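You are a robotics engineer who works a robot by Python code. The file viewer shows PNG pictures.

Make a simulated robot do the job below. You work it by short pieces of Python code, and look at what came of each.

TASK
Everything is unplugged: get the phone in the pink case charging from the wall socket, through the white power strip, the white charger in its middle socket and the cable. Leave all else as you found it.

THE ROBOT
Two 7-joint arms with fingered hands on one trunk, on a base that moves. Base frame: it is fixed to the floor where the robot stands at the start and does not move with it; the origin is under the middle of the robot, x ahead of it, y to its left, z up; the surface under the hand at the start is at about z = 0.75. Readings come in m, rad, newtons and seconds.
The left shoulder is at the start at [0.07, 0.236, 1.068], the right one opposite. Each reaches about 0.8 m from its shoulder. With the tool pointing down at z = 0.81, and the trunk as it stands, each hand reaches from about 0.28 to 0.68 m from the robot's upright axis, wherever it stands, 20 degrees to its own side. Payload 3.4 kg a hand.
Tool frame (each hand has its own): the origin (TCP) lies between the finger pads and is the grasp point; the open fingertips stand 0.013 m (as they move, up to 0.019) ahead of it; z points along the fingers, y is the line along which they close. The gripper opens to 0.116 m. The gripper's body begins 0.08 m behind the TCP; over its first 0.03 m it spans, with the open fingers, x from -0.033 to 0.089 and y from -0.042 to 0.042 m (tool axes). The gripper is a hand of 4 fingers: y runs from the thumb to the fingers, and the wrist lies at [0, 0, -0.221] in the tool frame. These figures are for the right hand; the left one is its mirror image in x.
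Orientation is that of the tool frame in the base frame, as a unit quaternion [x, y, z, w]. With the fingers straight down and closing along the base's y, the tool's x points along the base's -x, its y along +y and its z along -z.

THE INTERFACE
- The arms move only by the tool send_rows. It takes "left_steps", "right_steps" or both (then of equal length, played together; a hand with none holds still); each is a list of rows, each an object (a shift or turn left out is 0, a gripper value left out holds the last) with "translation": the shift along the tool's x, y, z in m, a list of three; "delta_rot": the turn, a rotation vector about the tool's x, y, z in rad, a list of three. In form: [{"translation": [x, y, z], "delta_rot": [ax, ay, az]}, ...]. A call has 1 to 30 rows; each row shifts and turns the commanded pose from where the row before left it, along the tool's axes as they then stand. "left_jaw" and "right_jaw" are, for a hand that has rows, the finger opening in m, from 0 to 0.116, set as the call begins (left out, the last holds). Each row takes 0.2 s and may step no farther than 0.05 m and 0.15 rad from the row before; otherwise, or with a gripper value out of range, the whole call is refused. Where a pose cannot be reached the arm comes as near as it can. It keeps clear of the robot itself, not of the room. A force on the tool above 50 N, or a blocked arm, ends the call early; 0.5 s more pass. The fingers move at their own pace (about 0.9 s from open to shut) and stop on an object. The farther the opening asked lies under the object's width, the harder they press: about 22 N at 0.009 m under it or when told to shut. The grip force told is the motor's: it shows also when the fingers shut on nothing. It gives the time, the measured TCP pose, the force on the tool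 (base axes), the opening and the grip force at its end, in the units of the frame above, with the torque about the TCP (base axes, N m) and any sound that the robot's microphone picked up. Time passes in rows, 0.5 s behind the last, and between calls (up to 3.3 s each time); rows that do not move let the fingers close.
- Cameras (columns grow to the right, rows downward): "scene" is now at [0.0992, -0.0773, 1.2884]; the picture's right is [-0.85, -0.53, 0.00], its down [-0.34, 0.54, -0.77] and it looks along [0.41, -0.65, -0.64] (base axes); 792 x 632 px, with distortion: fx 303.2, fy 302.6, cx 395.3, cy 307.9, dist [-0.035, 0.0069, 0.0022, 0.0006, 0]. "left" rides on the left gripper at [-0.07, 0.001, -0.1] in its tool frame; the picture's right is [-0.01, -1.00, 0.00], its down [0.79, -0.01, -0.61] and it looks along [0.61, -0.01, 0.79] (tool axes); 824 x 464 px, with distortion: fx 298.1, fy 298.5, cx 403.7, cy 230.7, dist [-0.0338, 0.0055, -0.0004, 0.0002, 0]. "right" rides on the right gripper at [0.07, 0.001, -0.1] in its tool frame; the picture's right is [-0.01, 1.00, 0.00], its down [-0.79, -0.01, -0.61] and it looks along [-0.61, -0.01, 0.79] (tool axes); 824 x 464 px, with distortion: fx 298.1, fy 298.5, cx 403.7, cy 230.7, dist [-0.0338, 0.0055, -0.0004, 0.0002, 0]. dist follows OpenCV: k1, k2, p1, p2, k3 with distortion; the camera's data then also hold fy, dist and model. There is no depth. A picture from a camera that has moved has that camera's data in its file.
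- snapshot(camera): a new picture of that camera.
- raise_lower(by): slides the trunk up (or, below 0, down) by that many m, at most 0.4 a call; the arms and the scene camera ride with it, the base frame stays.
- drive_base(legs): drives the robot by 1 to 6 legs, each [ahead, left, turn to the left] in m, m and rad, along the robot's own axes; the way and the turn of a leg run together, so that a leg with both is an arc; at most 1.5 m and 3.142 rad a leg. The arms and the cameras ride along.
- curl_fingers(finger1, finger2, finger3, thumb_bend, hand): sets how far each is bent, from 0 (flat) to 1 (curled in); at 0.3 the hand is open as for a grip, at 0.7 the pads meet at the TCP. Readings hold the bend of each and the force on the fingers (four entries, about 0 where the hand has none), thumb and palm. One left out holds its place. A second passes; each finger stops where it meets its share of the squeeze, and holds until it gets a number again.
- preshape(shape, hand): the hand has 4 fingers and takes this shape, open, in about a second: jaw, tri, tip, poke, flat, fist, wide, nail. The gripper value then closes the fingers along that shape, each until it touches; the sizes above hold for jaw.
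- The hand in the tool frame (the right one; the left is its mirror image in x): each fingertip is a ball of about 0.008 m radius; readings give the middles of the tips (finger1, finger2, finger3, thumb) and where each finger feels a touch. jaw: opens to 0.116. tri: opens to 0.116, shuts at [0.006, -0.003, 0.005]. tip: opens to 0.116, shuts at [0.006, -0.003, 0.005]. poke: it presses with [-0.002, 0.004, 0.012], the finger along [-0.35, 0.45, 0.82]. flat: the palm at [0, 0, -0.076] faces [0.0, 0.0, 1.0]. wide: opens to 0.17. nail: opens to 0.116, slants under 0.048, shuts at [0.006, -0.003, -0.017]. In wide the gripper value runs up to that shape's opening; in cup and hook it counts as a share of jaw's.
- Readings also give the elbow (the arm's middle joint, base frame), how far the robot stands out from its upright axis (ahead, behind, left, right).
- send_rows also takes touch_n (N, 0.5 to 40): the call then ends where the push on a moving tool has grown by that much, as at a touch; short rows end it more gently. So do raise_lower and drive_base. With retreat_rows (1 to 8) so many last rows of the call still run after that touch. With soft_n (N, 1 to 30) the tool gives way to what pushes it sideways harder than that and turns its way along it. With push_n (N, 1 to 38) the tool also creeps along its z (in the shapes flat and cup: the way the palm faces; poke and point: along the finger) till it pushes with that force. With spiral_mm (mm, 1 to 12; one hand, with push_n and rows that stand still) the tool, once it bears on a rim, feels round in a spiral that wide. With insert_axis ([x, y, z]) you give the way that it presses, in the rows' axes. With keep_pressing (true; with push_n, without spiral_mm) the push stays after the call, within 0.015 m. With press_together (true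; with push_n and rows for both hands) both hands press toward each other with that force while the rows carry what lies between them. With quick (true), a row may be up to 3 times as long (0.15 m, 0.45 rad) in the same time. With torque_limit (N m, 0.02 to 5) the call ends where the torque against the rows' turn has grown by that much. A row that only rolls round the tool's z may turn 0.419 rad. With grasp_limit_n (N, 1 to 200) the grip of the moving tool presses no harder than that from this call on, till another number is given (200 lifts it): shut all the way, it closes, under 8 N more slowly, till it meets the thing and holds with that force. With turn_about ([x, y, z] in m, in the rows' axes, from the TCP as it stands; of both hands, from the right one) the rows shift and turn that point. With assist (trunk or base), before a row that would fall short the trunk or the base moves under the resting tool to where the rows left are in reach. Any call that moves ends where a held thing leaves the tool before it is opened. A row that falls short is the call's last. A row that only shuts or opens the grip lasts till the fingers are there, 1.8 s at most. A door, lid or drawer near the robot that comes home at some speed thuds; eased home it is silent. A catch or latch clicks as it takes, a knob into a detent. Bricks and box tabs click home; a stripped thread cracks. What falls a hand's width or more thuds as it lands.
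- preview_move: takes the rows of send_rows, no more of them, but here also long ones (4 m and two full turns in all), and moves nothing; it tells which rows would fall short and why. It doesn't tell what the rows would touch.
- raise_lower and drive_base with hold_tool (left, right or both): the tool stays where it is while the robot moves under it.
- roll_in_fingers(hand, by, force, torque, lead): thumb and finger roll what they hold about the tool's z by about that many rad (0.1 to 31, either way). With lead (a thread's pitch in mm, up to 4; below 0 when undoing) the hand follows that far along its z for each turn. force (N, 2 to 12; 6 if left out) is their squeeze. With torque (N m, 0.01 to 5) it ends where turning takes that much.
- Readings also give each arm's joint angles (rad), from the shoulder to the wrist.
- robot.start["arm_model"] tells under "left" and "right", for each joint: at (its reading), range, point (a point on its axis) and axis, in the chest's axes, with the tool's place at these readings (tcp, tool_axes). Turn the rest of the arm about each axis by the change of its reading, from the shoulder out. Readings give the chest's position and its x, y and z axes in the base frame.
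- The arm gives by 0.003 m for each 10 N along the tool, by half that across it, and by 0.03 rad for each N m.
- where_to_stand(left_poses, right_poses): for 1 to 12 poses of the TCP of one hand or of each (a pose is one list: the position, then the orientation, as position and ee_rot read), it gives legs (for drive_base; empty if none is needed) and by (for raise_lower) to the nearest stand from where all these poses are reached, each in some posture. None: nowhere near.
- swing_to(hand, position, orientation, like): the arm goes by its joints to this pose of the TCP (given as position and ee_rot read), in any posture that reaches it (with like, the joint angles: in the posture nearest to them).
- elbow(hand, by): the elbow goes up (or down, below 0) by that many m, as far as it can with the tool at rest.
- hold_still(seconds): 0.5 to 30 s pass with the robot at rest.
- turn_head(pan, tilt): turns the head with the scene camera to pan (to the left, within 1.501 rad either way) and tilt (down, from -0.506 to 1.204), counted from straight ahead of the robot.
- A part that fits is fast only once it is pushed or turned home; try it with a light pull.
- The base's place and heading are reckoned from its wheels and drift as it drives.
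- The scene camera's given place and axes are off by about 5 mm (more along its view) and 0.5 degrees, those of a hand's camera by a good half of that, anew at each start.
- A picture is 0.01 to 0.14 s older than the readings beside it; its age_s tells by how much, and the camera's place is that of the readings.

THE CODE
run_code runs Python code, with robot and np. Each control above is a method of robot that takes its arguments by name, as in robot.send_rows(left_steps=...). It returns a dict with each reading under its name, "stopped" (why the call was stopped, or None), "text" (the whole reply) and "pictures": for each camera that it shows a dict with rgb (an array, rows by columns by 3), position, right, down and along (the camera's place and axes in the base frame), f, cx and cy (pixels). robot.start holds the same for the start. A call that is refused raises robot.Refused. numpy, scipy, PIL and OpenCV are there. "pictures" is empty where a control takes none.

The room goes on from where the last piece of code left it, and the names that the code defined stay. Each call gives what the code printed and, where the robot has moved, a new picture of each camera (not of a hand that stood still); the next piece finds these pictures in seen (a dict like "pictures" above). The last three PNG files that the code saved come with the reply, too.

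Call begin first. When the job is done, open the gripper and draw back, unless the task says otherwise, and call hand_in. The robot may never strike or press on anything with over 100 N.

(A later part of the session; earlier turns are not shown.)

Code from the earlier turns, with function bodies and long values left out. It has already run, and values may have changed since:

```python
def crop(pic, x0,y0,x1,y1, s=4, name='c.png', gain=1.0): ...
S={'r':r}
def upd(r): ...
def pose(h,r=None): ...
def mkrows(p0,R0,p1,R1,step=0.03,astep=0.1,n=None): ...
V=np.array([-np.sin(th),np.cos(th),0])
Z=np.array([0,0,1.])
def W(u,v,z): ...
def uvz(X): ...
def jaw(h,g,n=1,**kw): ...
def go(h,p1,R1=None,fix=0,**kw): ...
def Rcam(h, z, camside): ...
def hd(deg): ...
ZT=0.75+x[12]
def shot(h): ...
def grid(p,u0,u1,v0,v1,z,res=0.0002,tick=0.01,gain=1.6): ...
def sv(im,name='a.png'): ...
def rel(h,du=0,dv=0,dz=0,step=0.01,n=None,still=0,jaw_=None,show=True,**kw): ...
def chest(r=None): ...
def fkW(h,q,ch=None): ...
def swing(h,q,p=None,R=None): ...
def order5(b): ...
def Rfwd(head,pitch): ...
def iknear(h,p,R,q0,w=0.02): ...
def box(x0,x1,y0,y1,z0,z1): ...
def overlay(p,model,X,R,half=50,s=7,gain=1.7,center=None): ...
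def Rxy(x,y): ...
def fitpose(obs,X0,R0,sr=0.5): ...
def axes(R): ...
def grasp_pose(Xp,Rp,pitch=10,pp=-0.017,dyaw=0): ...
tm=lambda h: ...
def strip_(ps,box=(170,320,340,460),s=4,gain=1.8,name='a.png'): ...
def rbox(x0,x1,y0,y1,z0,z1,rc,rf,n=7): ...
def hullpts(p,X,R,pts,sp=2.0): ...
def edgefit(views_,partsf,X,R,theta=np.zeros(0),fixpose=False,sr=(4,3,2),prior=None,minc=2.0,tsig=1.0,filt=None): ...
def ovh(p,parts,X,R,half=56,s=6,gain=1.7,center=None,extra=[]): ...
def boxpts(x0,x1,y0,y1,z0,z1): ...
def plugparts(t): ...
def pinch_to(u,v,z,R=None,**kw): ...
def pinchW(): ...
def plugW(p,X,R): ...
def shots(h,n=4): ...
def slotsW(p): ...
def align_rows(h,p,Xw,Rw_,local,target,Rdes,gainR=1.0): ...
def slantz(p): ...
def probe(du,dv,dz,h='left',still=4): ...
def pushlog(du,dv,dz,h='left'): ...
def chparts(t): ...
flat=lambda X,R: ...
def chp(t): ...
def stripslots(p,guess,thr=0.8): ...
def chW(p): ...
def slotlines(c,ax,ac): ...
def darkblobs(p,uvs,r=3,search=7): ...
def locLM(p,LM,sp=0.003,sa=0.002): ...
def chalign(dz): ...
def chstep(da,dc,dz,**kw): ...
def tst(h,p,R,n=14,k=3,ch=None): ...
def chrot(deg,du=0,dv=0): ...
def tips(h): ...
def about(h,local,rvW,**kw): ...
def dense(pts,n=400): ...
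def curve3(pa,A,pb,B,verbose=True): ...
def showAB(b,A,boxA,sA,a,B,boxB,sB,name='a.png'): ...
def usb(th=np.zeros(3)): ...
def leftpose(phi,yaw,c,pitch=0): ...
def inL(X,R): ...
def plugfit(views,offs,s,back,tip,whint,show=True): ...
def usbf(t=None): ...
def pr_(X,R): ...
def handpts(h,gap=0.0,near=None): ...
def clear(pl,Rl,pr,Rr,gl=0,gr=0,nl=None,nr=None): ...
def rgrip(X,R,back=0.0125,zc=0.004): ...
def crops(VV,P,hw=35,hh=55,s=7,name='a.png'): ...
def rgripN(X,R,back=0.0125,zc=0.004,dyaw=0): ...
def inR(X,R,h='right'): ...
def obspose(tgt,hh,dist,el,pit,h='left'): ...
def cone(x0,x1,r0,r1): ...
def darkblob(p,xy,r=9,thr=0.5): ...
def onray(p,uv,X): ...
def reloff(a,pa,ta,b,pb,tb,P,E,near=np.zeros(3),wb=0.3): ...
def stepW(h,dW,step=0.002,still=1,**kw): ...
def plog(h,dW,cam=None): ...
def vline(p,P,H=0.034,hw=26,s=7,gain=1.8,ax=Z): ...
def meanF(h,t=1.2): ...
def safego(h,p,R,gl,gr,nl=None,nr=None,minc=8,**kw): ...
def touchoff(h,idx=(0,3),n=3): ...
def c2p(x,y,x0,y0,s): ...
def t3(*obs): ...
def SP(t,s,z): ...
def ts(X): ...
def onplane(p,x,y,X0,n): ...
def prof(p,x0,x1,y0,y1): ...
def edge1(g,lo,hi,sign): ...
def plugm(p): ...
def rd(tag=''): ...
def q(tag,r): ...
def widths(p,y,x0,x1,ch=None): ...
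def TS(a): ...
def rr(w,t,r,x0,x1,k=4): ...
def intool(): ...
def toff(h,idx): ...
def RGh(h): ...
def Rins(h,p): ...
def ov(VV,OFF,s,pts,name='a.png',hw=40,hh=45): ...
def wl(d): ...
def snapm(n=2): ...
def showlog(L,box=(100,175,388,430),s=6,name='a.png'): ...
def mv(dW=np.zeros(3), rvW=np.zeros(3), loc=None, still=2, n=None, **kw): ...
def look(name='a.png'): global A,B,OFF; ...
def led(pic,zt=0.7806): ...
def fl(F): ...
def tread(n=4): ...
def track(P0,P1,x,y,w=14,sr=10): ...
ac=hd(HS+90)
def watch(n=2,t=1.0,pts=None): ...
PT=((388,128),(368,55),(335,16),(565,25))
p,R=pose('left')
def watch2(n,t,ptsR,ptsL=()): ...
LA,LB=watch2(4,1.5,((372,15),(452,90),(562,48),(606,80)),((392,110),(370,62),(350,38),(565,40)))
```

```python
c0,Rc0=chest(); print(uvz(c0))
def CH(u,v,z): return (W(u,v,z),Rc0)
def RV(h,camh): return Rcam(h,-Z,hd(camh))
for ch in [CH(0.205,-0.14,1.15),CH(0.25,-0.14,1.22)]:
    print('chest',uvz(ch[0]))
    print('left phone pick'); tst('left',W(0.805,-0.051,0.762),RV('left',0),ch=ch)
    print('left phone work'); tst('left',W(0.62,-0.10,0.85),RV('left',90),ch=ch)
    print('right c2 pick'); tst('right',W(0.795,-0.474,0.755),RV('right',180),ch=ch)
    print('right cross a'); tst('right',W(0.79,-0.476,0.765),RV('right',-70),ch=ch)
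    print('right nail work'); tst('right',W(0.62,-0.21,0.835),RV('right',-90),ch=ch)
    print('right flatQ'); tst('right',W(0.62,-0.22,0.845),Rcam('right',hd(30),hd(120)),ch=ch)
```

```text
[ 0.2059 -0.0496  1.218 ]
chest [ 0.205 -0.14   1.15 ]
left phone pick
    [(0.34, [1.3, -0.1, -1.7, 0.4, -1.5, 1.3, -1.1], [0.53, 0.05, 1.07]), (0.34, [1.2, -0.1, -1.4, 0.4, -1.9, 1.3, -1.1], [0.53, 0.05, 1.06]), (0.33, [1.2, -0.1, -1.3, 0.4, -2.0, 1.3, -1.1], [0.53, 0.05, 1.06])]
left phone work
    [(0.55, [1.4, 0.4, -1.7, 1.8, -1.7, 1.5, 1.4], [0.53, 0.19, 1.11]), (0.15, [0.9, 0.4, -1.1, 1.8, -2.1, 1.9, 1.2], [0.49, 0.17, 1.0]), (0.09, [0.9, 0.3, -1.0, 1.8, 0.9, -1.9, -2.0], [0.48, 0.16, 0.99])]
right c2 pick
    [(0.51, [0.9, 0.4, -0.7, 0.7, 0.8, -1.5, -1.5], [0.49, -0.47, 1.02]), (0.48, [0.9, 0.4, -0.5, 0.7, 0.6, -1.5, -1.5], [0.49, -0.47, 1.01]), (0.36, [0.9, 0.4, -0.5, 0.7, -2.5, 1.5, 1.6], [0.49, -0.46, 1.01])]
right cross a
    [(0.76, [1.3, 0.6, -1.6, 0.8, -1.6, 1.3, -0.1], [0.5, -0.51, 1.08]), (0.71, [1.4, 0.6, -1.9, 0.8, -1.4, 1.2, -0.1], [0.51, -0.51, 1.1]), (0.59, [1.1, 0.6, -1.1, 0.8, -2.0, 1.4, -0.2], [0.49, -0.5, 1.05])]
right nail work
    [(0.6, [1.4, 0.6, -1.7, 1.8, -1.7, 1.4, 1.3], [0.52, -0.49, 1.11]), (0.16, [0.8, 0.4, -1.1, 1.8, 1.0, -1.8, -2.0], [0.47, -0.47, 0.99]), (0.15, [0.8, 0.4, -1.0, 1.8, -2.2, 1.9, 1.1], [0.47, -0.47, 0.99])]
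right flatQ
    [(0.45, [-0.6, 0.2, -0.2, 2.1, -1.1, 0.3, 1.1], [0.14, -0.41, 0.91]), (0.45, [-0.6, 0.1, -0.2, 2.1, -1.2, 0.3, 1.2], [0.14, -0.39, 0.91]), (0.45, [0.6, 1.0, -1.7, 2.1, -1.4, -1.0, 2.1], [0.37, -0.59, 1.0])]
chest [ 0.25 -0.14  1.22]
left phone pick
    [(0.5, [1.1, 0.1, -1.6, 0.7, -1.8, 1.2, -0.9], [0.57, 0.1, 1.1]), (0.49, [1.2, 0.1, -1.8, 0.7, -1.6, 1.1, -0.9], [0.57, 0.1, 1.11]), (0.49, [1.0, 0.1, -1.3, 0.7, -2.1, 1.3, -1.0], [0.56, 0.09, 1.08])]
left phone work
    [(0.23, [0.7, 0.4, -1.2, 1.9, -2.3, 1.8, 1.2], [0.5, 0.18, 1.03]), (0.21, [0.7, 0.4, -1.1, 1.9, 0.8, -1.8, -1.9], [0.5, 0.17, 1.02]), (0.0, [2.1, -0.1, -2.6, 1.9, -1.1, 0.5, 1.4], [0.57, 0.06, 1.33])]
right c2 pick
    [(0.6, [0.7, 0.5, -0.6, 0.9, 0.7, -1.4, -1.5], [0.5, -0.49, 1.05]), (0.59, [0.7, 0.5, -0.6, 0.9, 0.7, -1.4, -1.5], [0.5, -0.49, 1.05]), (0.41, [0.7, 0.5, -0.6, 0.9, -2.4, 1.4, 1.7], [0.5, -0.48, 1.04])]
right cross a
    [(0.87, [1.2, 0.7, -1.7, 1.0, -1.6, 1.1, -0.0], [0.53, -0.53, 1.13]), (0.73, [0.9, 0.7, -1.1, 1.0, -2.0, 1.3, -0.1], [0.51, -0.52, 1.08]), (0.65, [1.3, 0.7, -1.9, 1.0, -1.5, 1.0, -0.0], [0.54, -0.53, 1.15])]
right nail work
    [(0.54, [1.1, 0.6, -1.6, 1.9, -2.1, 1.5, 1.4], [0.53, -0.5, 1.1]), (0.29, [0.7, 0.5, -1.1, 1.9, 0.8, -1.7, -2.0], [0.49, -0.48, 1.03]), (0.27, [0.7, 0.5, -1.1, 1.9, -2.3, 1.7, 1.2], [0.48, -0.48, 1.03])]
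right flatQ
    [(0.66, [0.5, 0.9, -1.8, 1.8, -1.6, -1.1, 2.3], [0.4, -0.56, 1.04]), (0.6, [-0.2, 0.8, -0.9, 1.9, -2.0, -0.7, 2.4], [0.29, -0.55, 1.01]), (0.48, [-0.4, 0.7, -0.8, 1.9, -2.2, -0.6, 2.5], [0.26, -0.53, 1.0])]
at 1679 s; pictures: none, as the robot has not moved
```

```python
p,R=pose('right'); r=go('right',W(0.62,-0.22,0.99),R,step=0.04)
q=iknear('right',W(0.62,-0.42,0.93),RV('right',-70),[1.2,0.7,-1.7,1.5,-1.6,1.2,0.3])
r=swing('right',q)
p,R=pose('left'); r=go('left',W(0.52,0.29,1.0),R,step=0.04)
q=iknear('left',W(0.53,0.06,0.93),RV('left',0),[1.2,0.5,-1.7,1.8,-1.7,1.4,0.0])
```

```text
right at [ 0.6203 -0.2224  0.9936] err mm [ 0.3 -2.4  3.6] ang [0. 0. 0.] F [0.1, 0.7, 0.1] stop None
ik [ 1.38  1.39 -1.58  1.92 -1.67  1.4   0.18] err 0.0 margin 0.6
swing [ 0.618 -0.419  0.929] [1.234, 1.4, -1.424, 1.932, -1.689, 1.414, 0.194] elb [ 0.35 -0.55  1.2 ] None [-0.3 -0.5  0.5]
left at [0.5202 0.2902 1.0017] err mm [0.2 0.2 1.7] ang [ 0.    -0.002 -0.003] F [-0.8, 0.5, 0.0] stop None
ik [ 1.38  0.78 -1.64  2.28 -1.81  1.5  -0.06] err 0.0 margin 0.24
at 1687 s; pictures: scene, right, left
```

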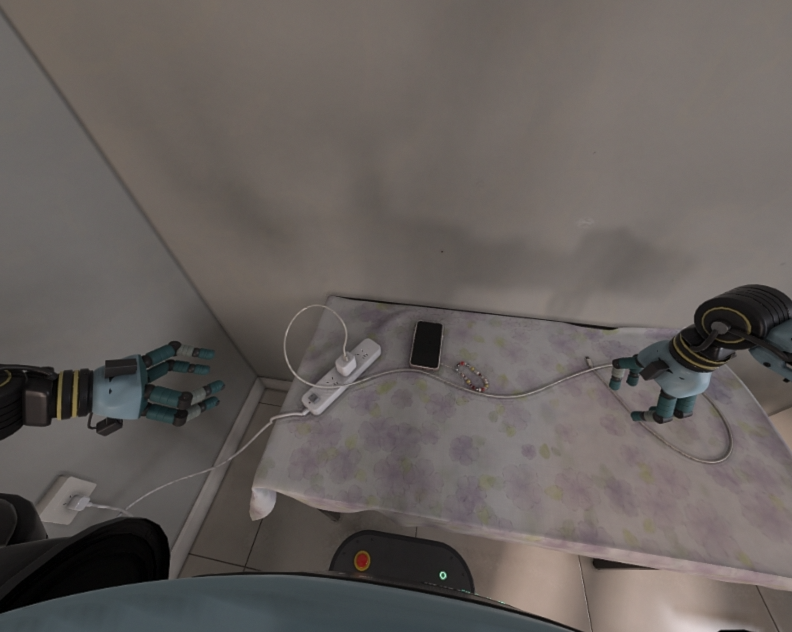

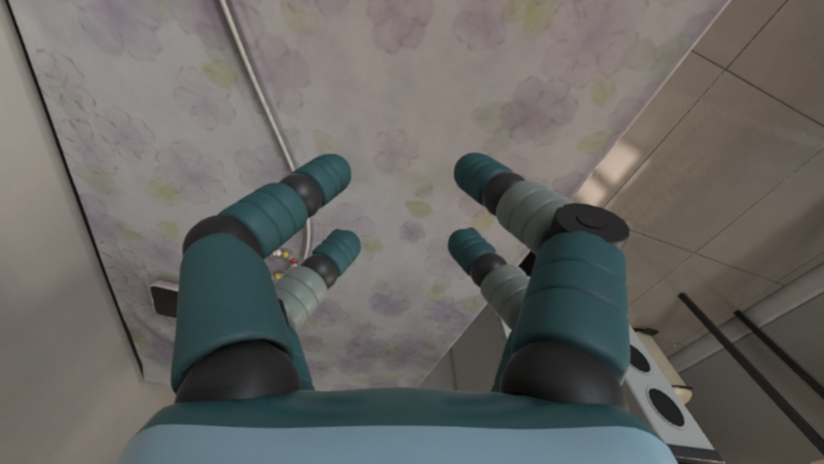

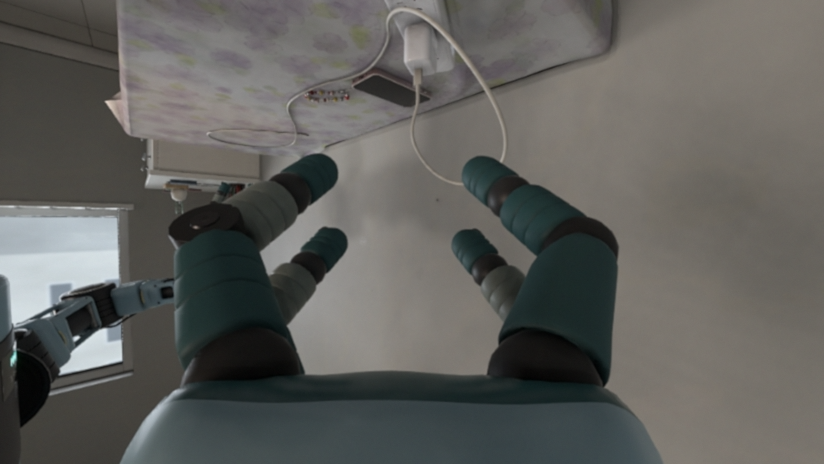

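```python
q=iknear('left',W(0.53,0.02,0.95),RV('left',0),[1.2,0.5,-1.7,1.8,-1.7,1.4,0.0])
q0=np.array(S['r']['left_joint angles'])
P=[uvz(fkW('left',q0+(q-q0)*f)[0]) for f in np.linspace(0,1,6)]; print(np.round(P,3))
if max(p_[0] for p_ in P)<0.60: r=swing('left',q)
A=shots('left',2); sv(np.clip(A['rgb']*1.5,0,255).astype(np.uint8),'a.png')
```

```text
ik [ 1.42  0.62 -1.6   2.21 -1.74  1.55  0.02] err 0.0 margin 0.3
[[0.519 0.292 0.999]
 [0.507 0.193 0.981]
 [0.483 0.13  0.962]
 [0.475 0.094 0.944]
 [0.494 0.065 0.936]
 [0.53  0.02  0.95 ]]
swing [0.529 0.019 0.95 ] [1.405, 0.632, -1.59, 2.225, -1.747, 1.559, 0.021] elb [0.51 0.32 1.18] None [-0.6 -0.3  0.1]
at 1691 s; pictures: scene, left, a.png
```

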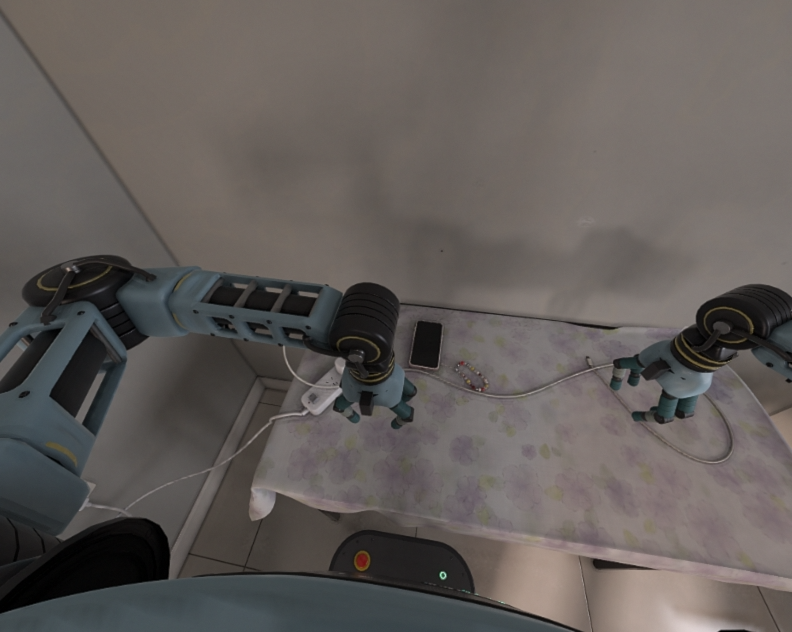

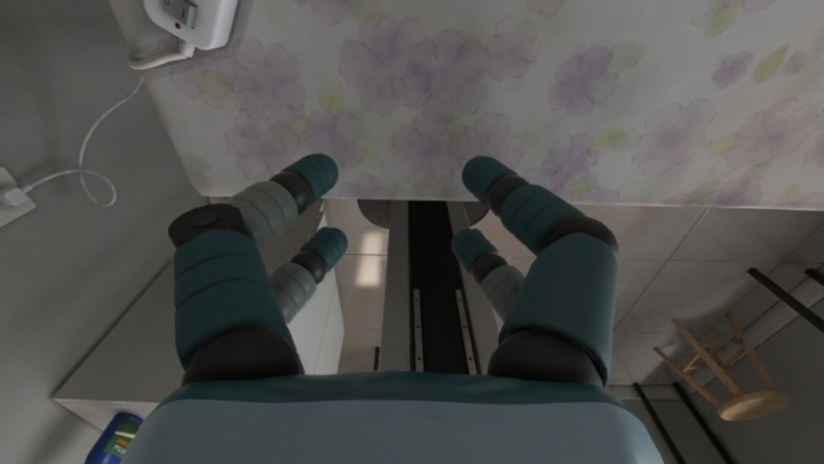

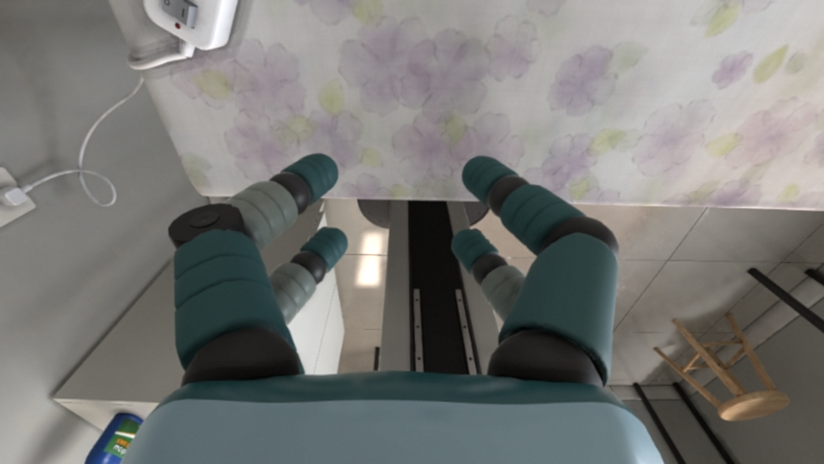

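```python
for x,y in [(428,205),(438,292),(446,365)]:
    print(np.round(uvz(onplane(A,x,y,W(0,-0.0496,0),V)),3))
print(np.round(uvz(onplane(A,428,200,W(0,0,ZT),Z)),3))
print(S['r']['stands out'],S['r']['robot x, y, heading'])
```

```text
[ 0.182 -0.05   0.396]
[ 0.185 -0.05   0.694]
[ 0.184 -0.05   0.832]
[ 0.415 -0.014  0.751]
[0.484, 0.263, 0.432, 0.566] [0.1848, -0.1007, -0.262]
at 1691 s; pictures: none, as the robot has not moved
```

```python
SC=shots('scene',3)
for x,y in [(596,563),(650,568),(332,514),(330,565),(472,580),(400,532)]:
    print((x,y),[np.round(uvz(onplane(SC,x,y,W(0,0,z),Z)),2).tolist() for z in (0,0.25)])
crop(SC,240,470,792,632,2,'a.png',2.2)
```

```text
(596, 563) [[0.46, -0.76, 0.0], [0.43, -0.63, 0.25]]
(650, 568) [[0.47, -0.95, 0.0], [0.45, -0.79, 0.25]]
(332, 514) [[0.46, 0.24, 0.0], [0.44, 0.19, 0.25]]
(330, 565) [[0.31, 0.2, 0.0], [0.31, 0.16, 0.25]]
(472, 580) [[0.34, -0.31, 0.0], [0.34, -0.26, 0.25]]
(400, 532) [[0.45, -0.04, 0.0], [0.43, -0.04, 0.25]]
at 1691 s; pictures: a.png
```

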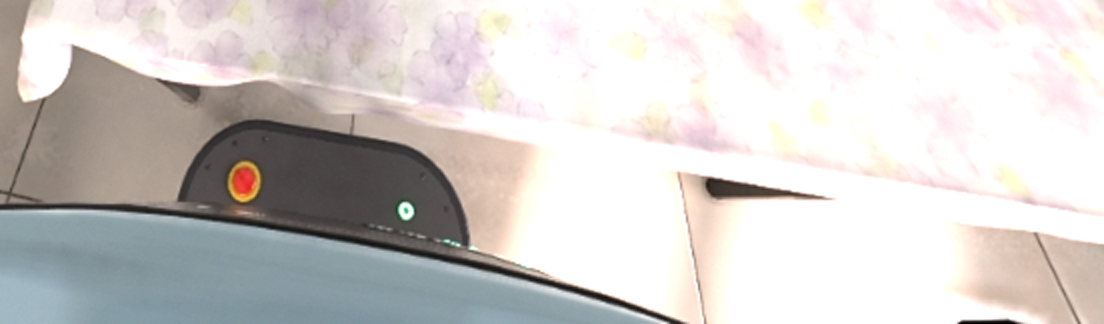

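```python
r=upd(robot.drive_base(legs=[[0,-0.10,0],[0.05,0,0]])); print(r['stopped'],r['robot x, y, heading'],uvz(chest()[0]))
SC=shots('scene',3); g=grid(SC,0.40,0.98,-0.80,0.32,ZT,res=0.0008,tick=0.1); sv(g,'a.png')
print(uvz(pose('left')[0]),uvz(pose('right')[0]))
```

```text
None [0.2076, -0.2108, -0.262] [ 0.2585 -0.1498  1.2206]
[ 0.5814 -0.0785  0.9482] [ 0.6714 -0.5201  0.9292]
at 1693 s; pictures: scene, right, left, a.png
```

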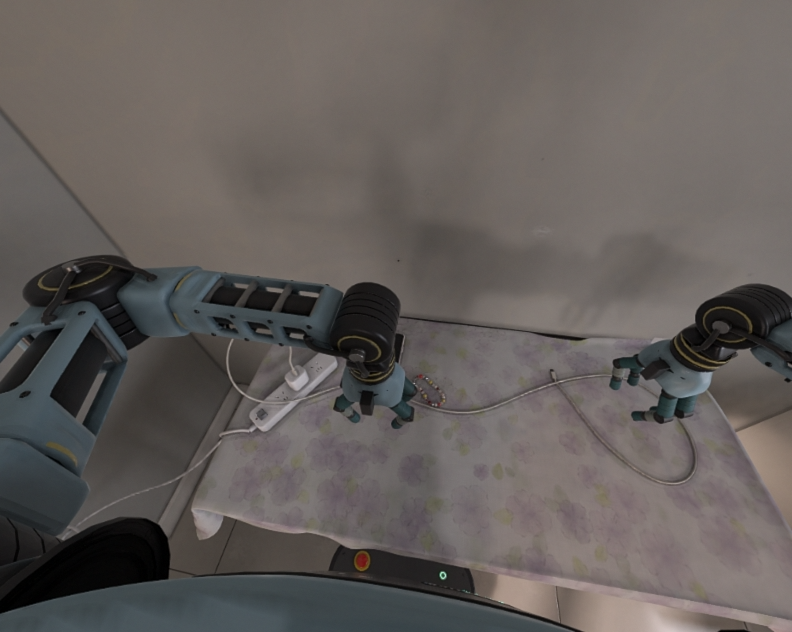

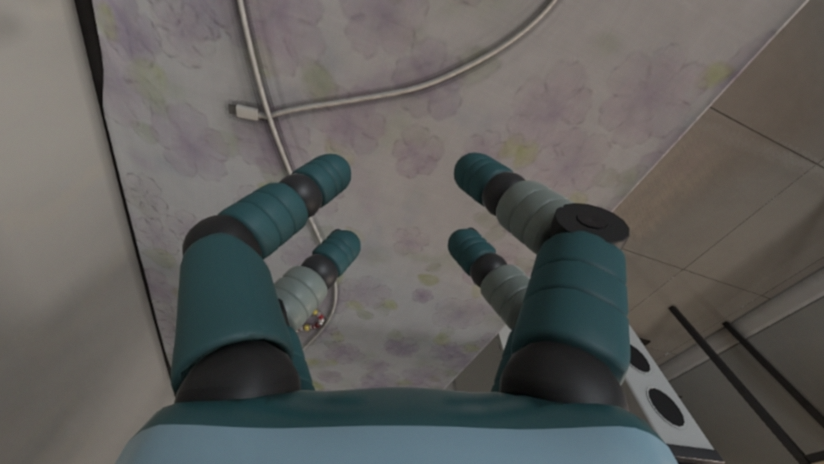

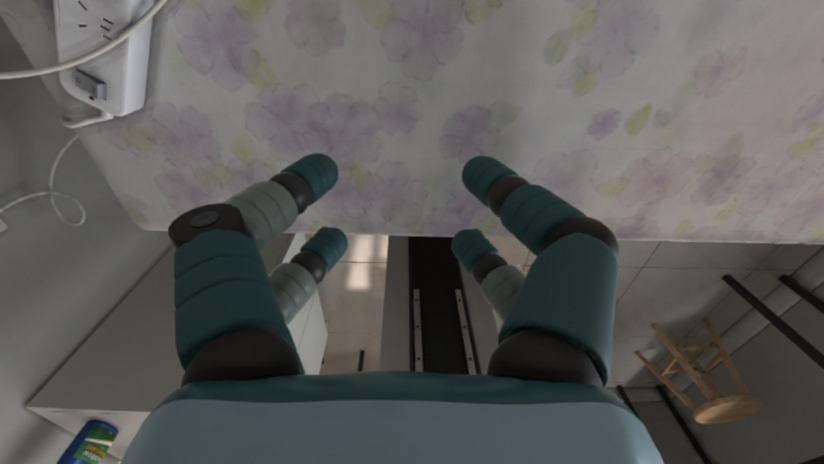

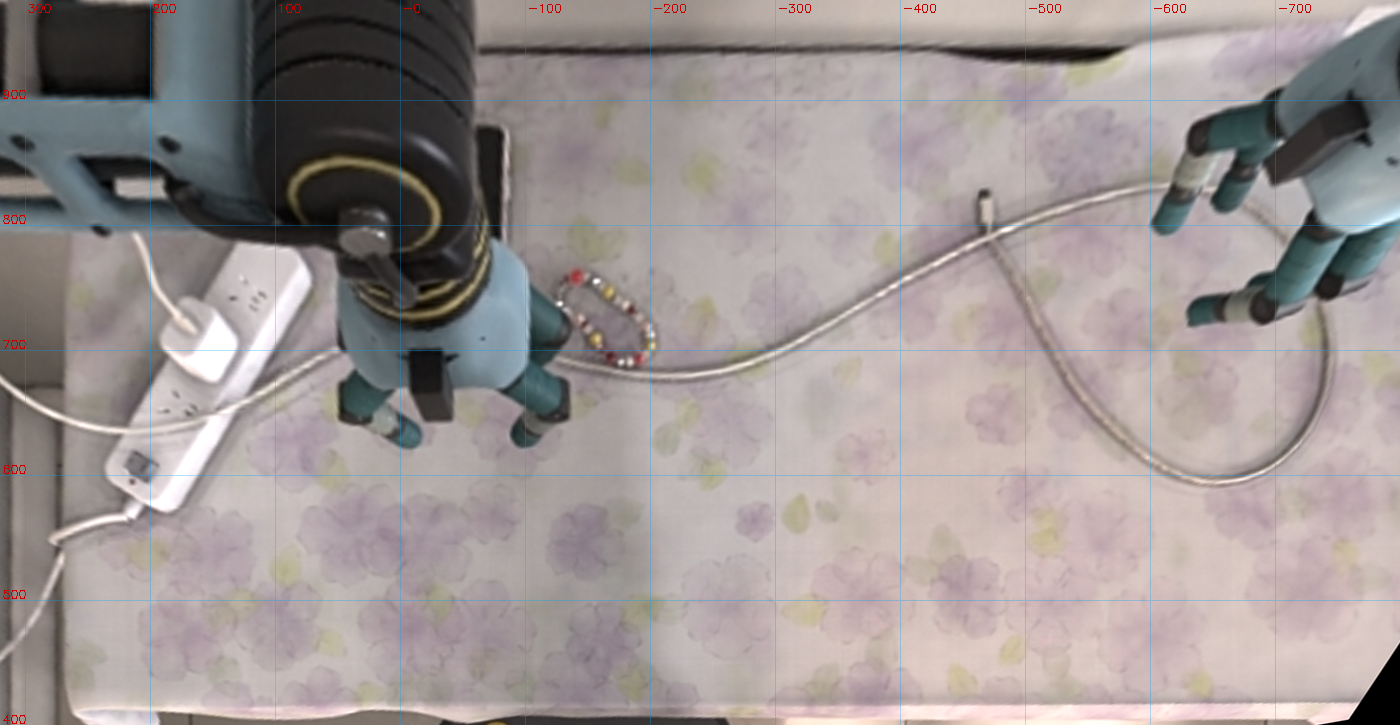

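```python
r=go('left',W(0.76,-0.07,0.88),RV('left',0),step=0.04,jaw=0.11)
r=go('right',W(0.785,-0.445,0.83),RV('right',-70),step=0.04,jaw=0.05)
A=shots('left',3); B=shots('right',3)
sv(grid(A,0.64,0.90,-0.23,0.06,ZT+0.008,res=0.0003,tick=0.02),'a.png')
sv(grid(B,0.74,0.85,-0.54,-0.40,ZT+0.004,res=0.00015,tick=0.01),'b.png')
```

```text
left at [ 0.7557 -0.0685  0.8822] err mm [-4.3  1.5  2.2] ang [ 0.004  0.003 -0.001] F [-0.4, 0.1, 0.1] stop None
right at [ 0.7866 -0.443   0.8296] err mm [ 1.6  2.  -0.4] ang [ 0.002 -0.004  0.002] F [0.0, -0.5, -0.6] stop None
at 1697 s; pictures: scene, right, left, a.png, b.png
```

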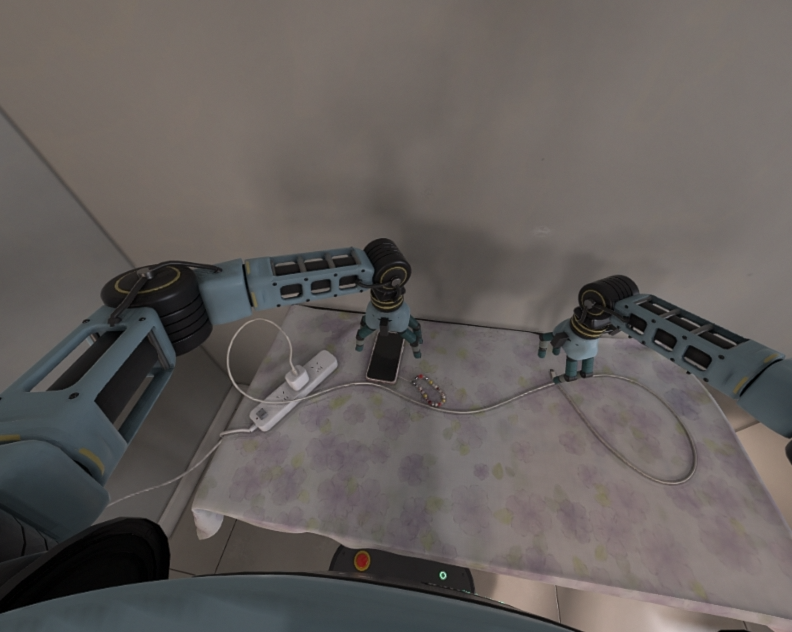

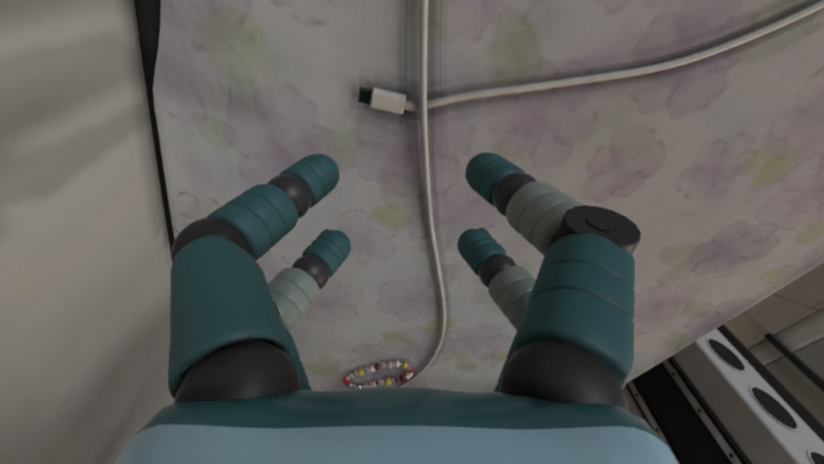

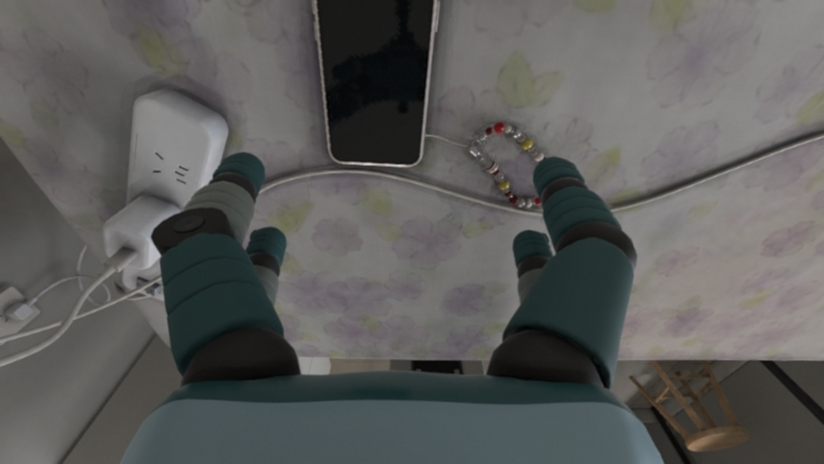

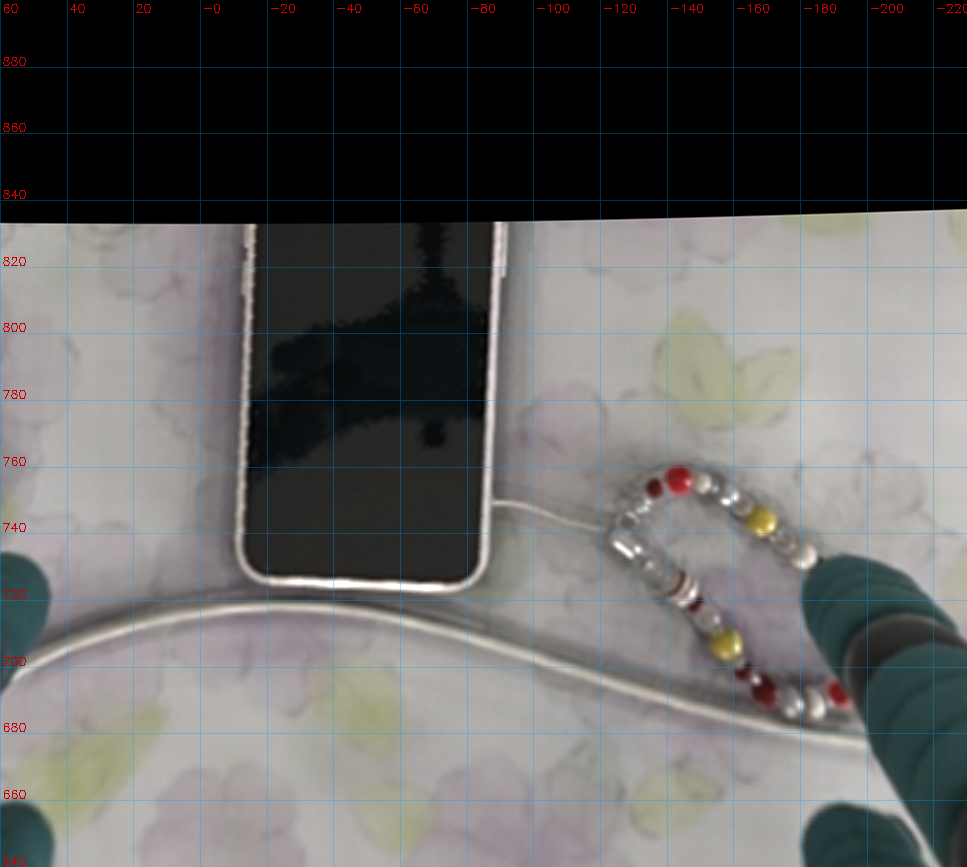

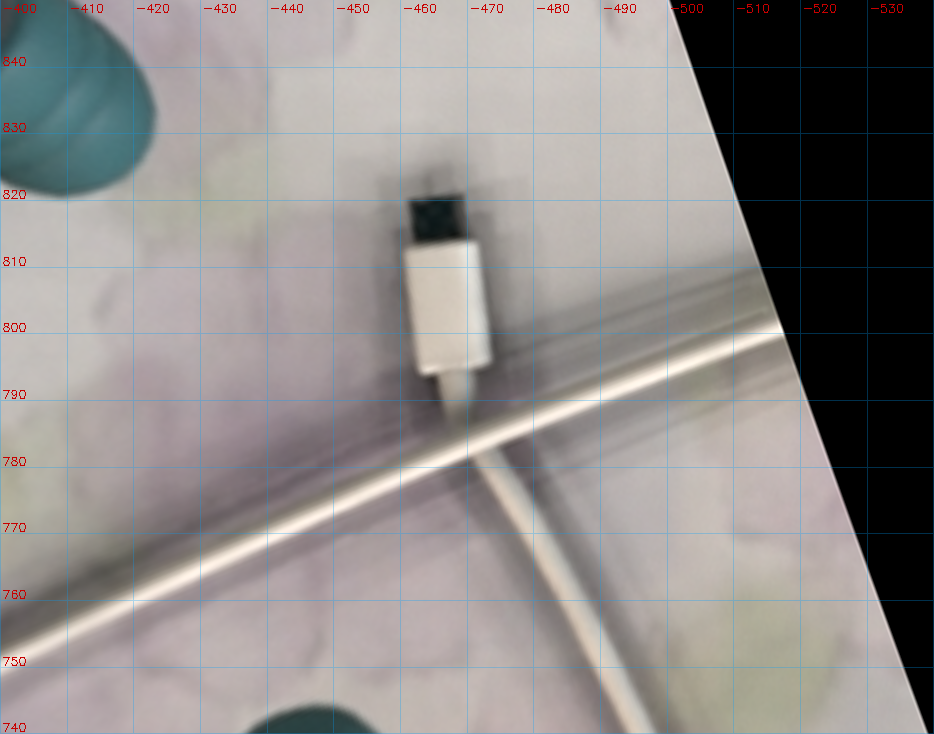

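```python
B1=B
r=upd(robot.preshape(shape='nail',hand='right'))
for g in (0.022,0.008,0.0,0.022):
    r=jaw('right',g,3,grasp_limit_n=10); tips('right')
r=go('right',W(0.783,-0.472,0.80),RV('right',-67),step=0.02)
B=shots('right',3)
sv(np.clip(B['rgb']*1.6,0,255).astype(np.uint8),'a.png')
sv(np.hstack([grid(P,0.75,0.84,-0.52,-0.42,ZT+0.005,res=0.00016,tick=0.01) for P in (B1,B)]),'b.png')
```

```text
right nail [0.67, 0.67, 0.67, 0.48] [[18.9, 18.6, -16.4], [-18.3, 19.5, -16.9], [-19.1, -18.7, -17.4], [19.3, -19.8, -17.0]] gf 0.1 [0.0, 0.0, 0.0, 0.0, 0.0, 0.0]
right nail [0.73, 0.73, 0.73, 0.48] [[18.8, 10.2, -17.6], [-19.2, 10.5, -17.9], [-19.8, -12.4, -18.1], [18.7, -12.0, -16.9]] gf 0.0 [0.0, 0.0, 0.0, 0.0, 0.1, 0.0]
right nail [0.77, 0.77, 0.76, 0.55] [[19.4, 5.4, -18.3], [-18.4, 4.7, -17.6], [-19.2, -6.0, -17.8], [19.1, -6.0, -17.9]] gf 9.9 [0.0, 0.0, 0.0, 0.1, 0.1, 0.0]
right nail [0.67, 0.67, 0.67, 0.48] [[19.2, 19.7, -17.8], [-19.1, 18.7, -17.1], [-18.3, -18.9, -17.1], [19.3, -19.5, -17.1]] gf 0.1 [0.0, 0.0, 0.0, 0.0, 0.0, 0.0]
right at [ 0.7812 -0.47    0.8014] err mm [-1.8  2.   1.4] ang [-0.006 -0.    -0.002] F [-0.3, -0.8, 0.3] stop None
at 1705 s; pictures: scene, right, a.png, b.png
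```

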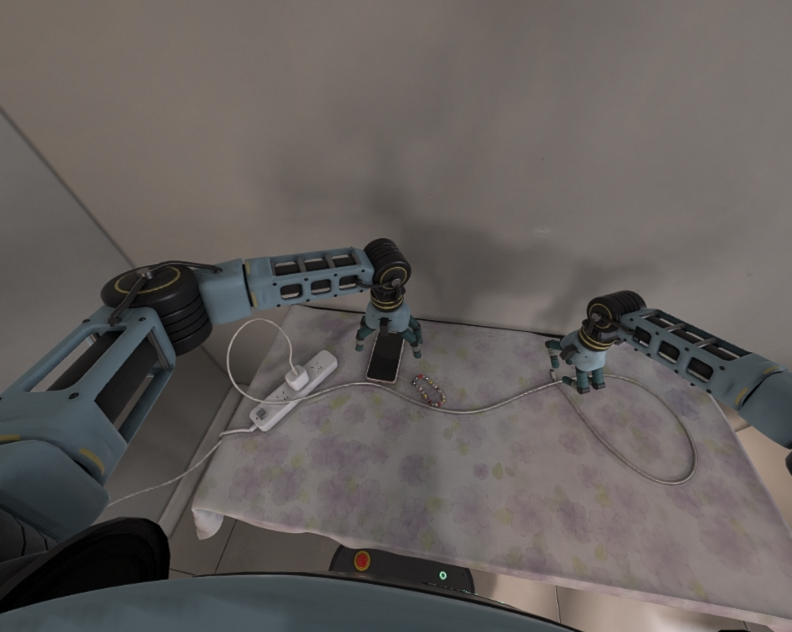

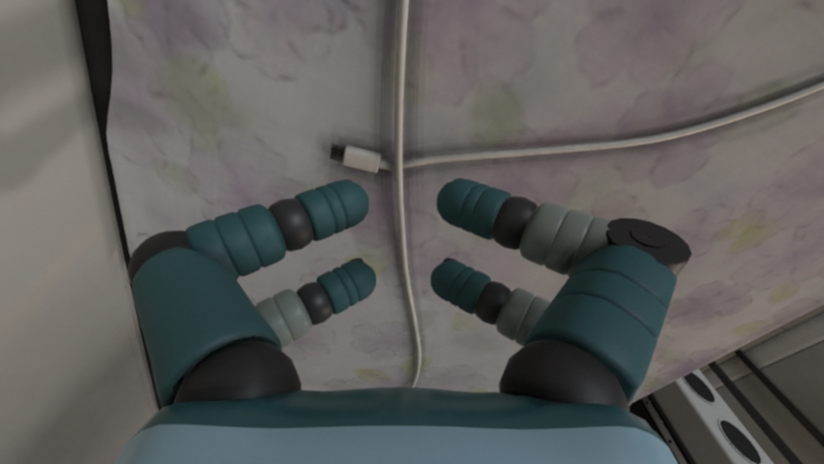

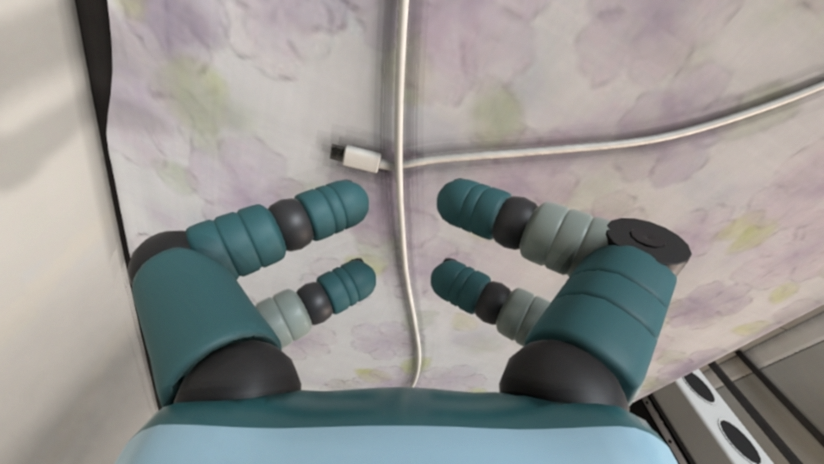

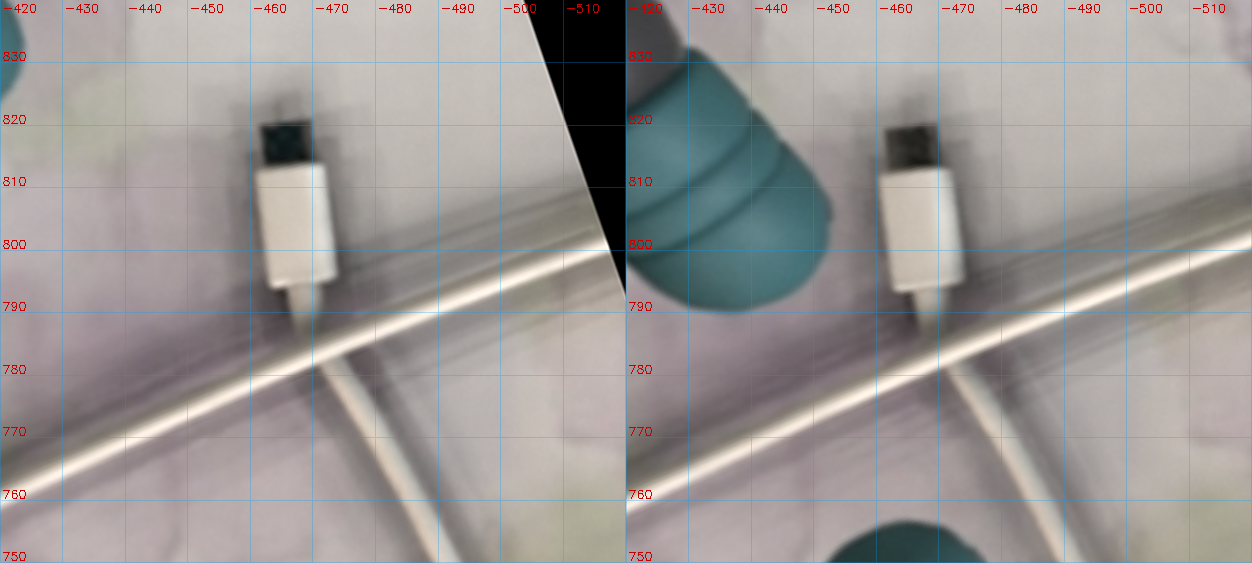

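```python
tg=W(0.7825,-0.470,0.752)+hd(-67)*0.005
r=go('right',tg,RV('right',-67),step=0.02,fix=1,jaw=0.014)
r=rel('right',0,0,-0.012,step=0.002,touch_n=1.5)
zt=pose('right')[0][2]; print('touch z',zt)
r=rel('right',0,0,0.0015,step=0.002,show=False)
r=jaw('right',0.0,3,grasp_limit_n=8); tips('right')
B=shots('right',2); sv(np.clip(B['rgb']*1.6,0,255).astype(np.uint8),'a.png')
r=rel('right',0,0,0.014,step=0.005,still=1)
```

```text
right at [ 0.784  -0.4737  0.753 ] err mm [-0.5  0.9  1. ] ang [ 0.002 -0.001  0.001] F [-0.1, -0.2, 0.0] stop None
right uvz=[ 783.3 -473.9  742.3] F=[-0.6  0.3  1. ] T=[-0.01  0.02  0.03] gap=0.0132 gf=0.0 ff=[0.1, 0.1, 0.1, 0.0, 0.1, 0.1] stop=stopped in row 7 (right hand): the force on the tool changed by as much as was asked; the commanded pose now lies on the row's line, as far along as the tool got
     stops so far : 1, the hardest at 53 N
     stopped in row 7 (right hand) : the force on the tool changed by as much as was asked; the commanded pose now lies on the row's line, as far along as the tool got
touch z 0.7423
right nail [0.75, 0.75, 0.75, 0.57] [[17.8, 8.5, -16.0], [-19.4, 6.9, -15.1], [-19.7, -7.2, -16.1], [18.7, -5.5, -16.0]] gf 7.9 [0.1, 0.0, 0.1, 0.0, 0.1, 0.0]
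right uvz=[ 782.7 -475.6  757.6] F=[-0.8  0.3  0.3] T=[ 0.01  0.   -0.02] gap=0.0 gf=8.2 ff=[0.0, 0.0, 0.0, 0.0, 0.0, 0.0] stop=None
     stops so far : 1, the hardest at 53 N
at 1713 s; pictures: scene, right, a.png
```

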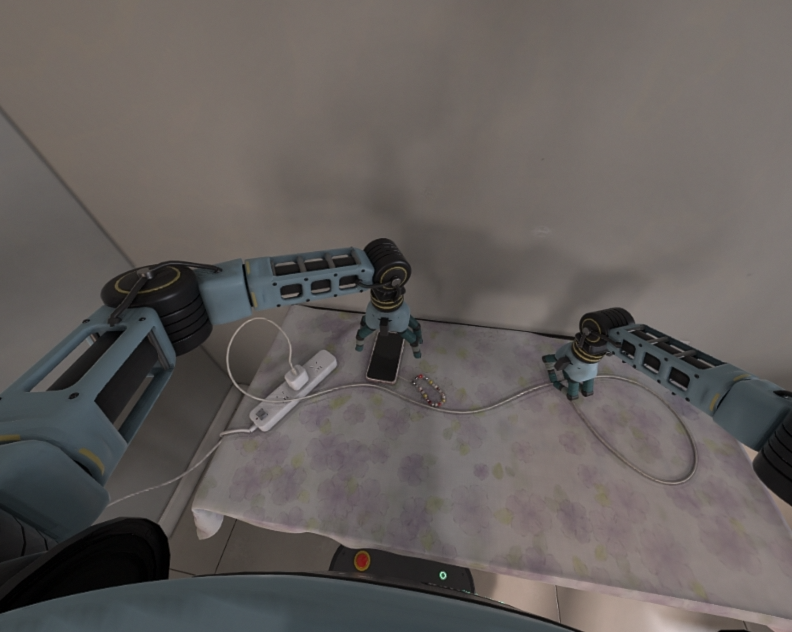

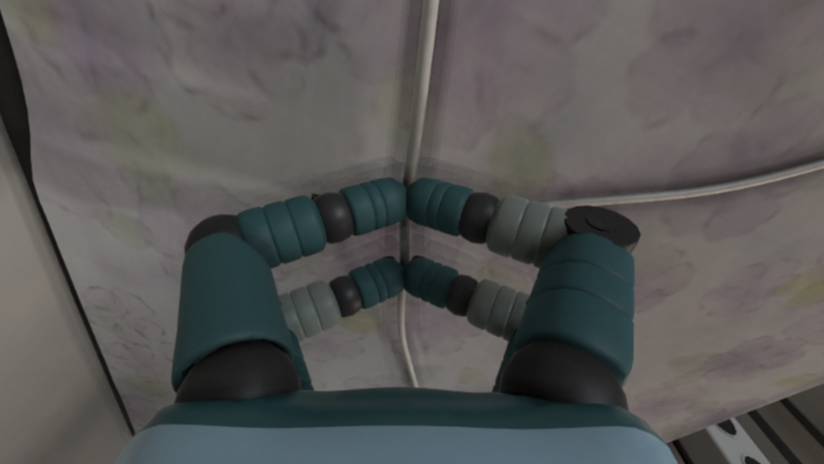

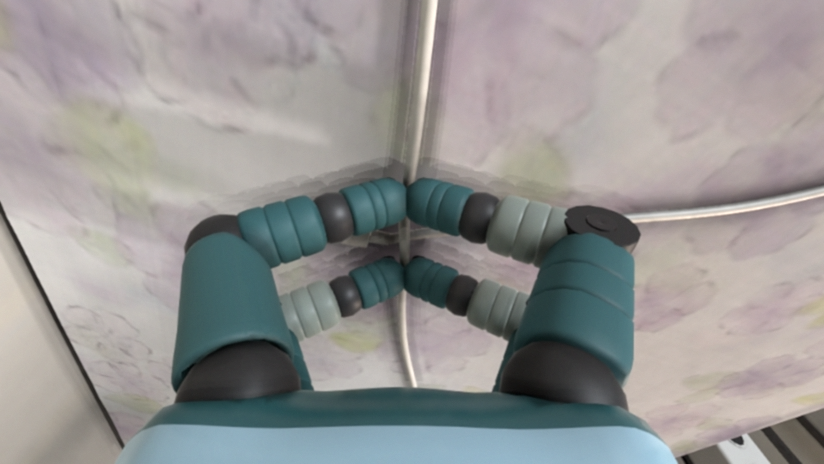

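```python
d=hd(32)*0.066
r=stepW('right',d+Z*0.003,step=0.011)
B=shots('right',2); sv(np.clip(B['rgb']*1.6,0,255).astype(np.uint8),'a.png')
r=rel('right',0,0,-0.013,step=0.005,show=False)
r=jaw('right',0.018,2)
r=rel('right',0,0,0.05,step=0.02,still=1)
```

```text
right uvz=[ 838.8 -439.7  798.3] F=[0.6 0.5 0.8] T=[0.   0.02 0.01] gap=0.0185 gf=0.0 ff=[0.1, 0.0, 0.1, 0.1, 0.0, 0.0] stop=None
     stops so far : 1, the hardest at 53 N
at 1720 s; pictures: scene, right, a.png
```

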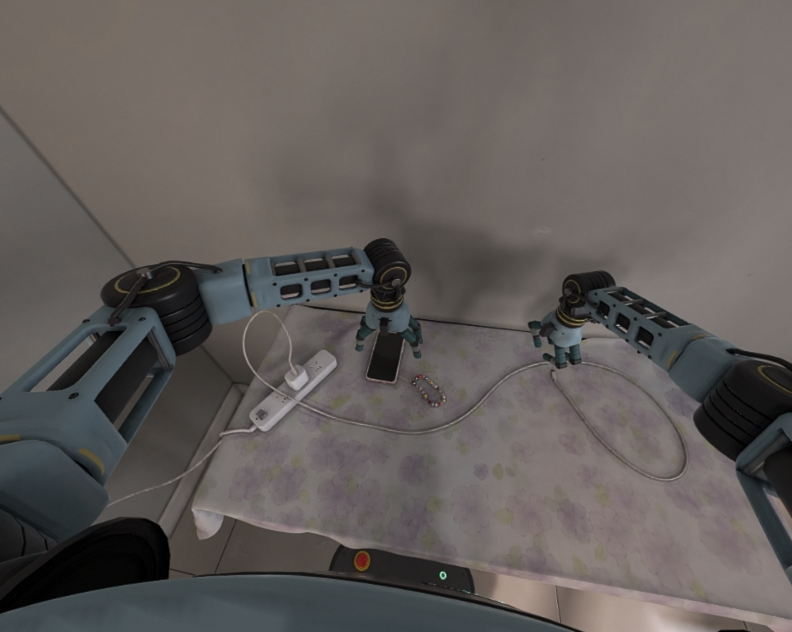

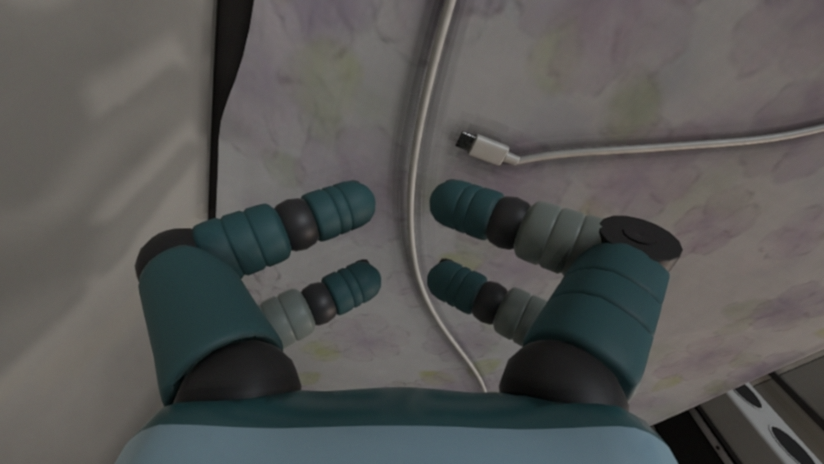

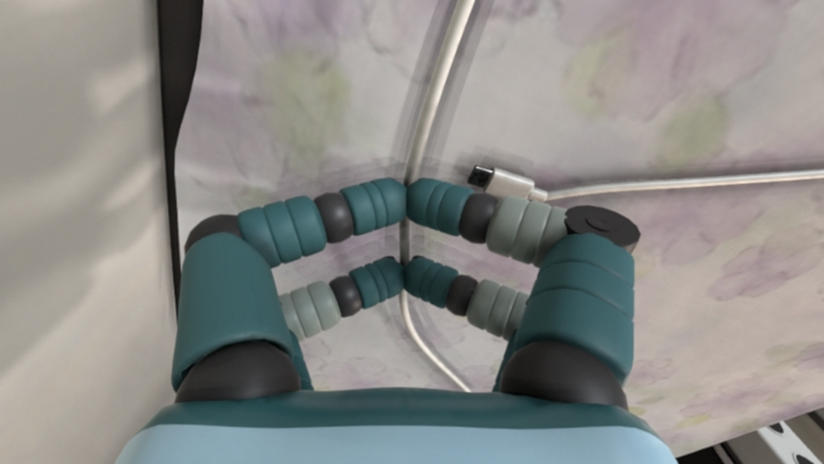

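```python
B=shots('right',3)
sv(grid(B,0.62,0.85,-0.60,-0.42,ZT+0.002,res=0.00025,tick=0.02),'a.png')
SCref=shots('scene',3)
NLp=np.array([-0.019,0,0.0045])
def RLf(th,ang=60): return Rcam('left',hd(th-ang),hd(th-ang+90))
G=W(0.68,-0.20,0.86)
for L in (0.09,0.11,0.13):
    pr=G-hd(22)*L-Z*0.012; Rl=RLf(3); pl=G-Rl.apply(NLp)
    print(L,clear(pl,Rl,pr,RV('right',202),gl=0.03,gr=0.0))
ch=CH(0.2585,-0.09,1.17)
print('left flat'); tst('left',pl,Rl,ch=ch)
print('right hold'); tst('right',pr,RV('right',202),ch=ch)
print('right phone'); tst('right',W(0.779,-0.05,0.764),RV('right',0),ch=ch)
print('right phone work'); tst('right',W(0.75,-0.20,0.85),RV('right',0),ch=ch)
```

```text
0.09 (-2, [19.0, -48.0, -53.0], [-19.0, 44.0, -53.0])
0.11 (18, [19.0, -43.0, -64.0], [-19.0, 44.0, -53.0])
0.13 (36, [33.0, -42.0, -76.0], [-19.0, 48.0, -42.0])
left flat
    [(0.76, [0.5, 0.5, -1.5, 1.8, -1.6, -0.4, -0.9], [0.46, 0.26, 0.95]), (0.76, [0.3, 0.4, -1.2, 1.8, -1.9, -0.2, -0.8], [0.4, 0.24, 0.92]), (0.76, [0.7, 0.5, -1.7, 1.8, -1.5, -0.5, -0.9], [0.49, 0.26, 0.97])]
right hold
    [(0.12, [2.0, 0.8, -2.4, 2.4, -1.7, 1.0, 2.7], [0.53, -0.5, 1.24]), (0.12, [0.9, 1.0, -1.3, 2.4, -2.0, 1.6, 2.5], [0.46, -0.54, 1.07]), (0.11, [0.4, 0.9, -0.9, 2.4, 0.9, -1.9, -0.8], [0.43, -0.52, 1.0])]
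right phone
    [(0.27, [1.2, -0.1, -1.7, 0.7, -1.8, 1.3, -0.7], [0.58, -0.26, 1.08]), (0.27, [1.1, -0.1, -1.4, 0.7, -2.1, 1.4, -0.7], [0.57, -0.26, 1.06]), (0.26, [1.3, -0.1, -1.8, 0.7, -1.7, 1.2, -0.7], [0.58, -0.26, 1.09])]
right phone work
    [(0.72, [1.5, 0.5, -1.8, 1.6, -1.6, 1.3, -0.5], [0.58, -0.44, 1.16]), (0.68, [1.5, 0.5, -1.8, 1.6, -1.6, 1.3, -0.5], [0.58, -0.44, 1.15]), (0.43, [1.2, 0.5, -1.3, 1.6, -1.9, 1.6, -0.6], [0.56, -0.44, 1.08])]
at 1720 s; pictures: a.png
```

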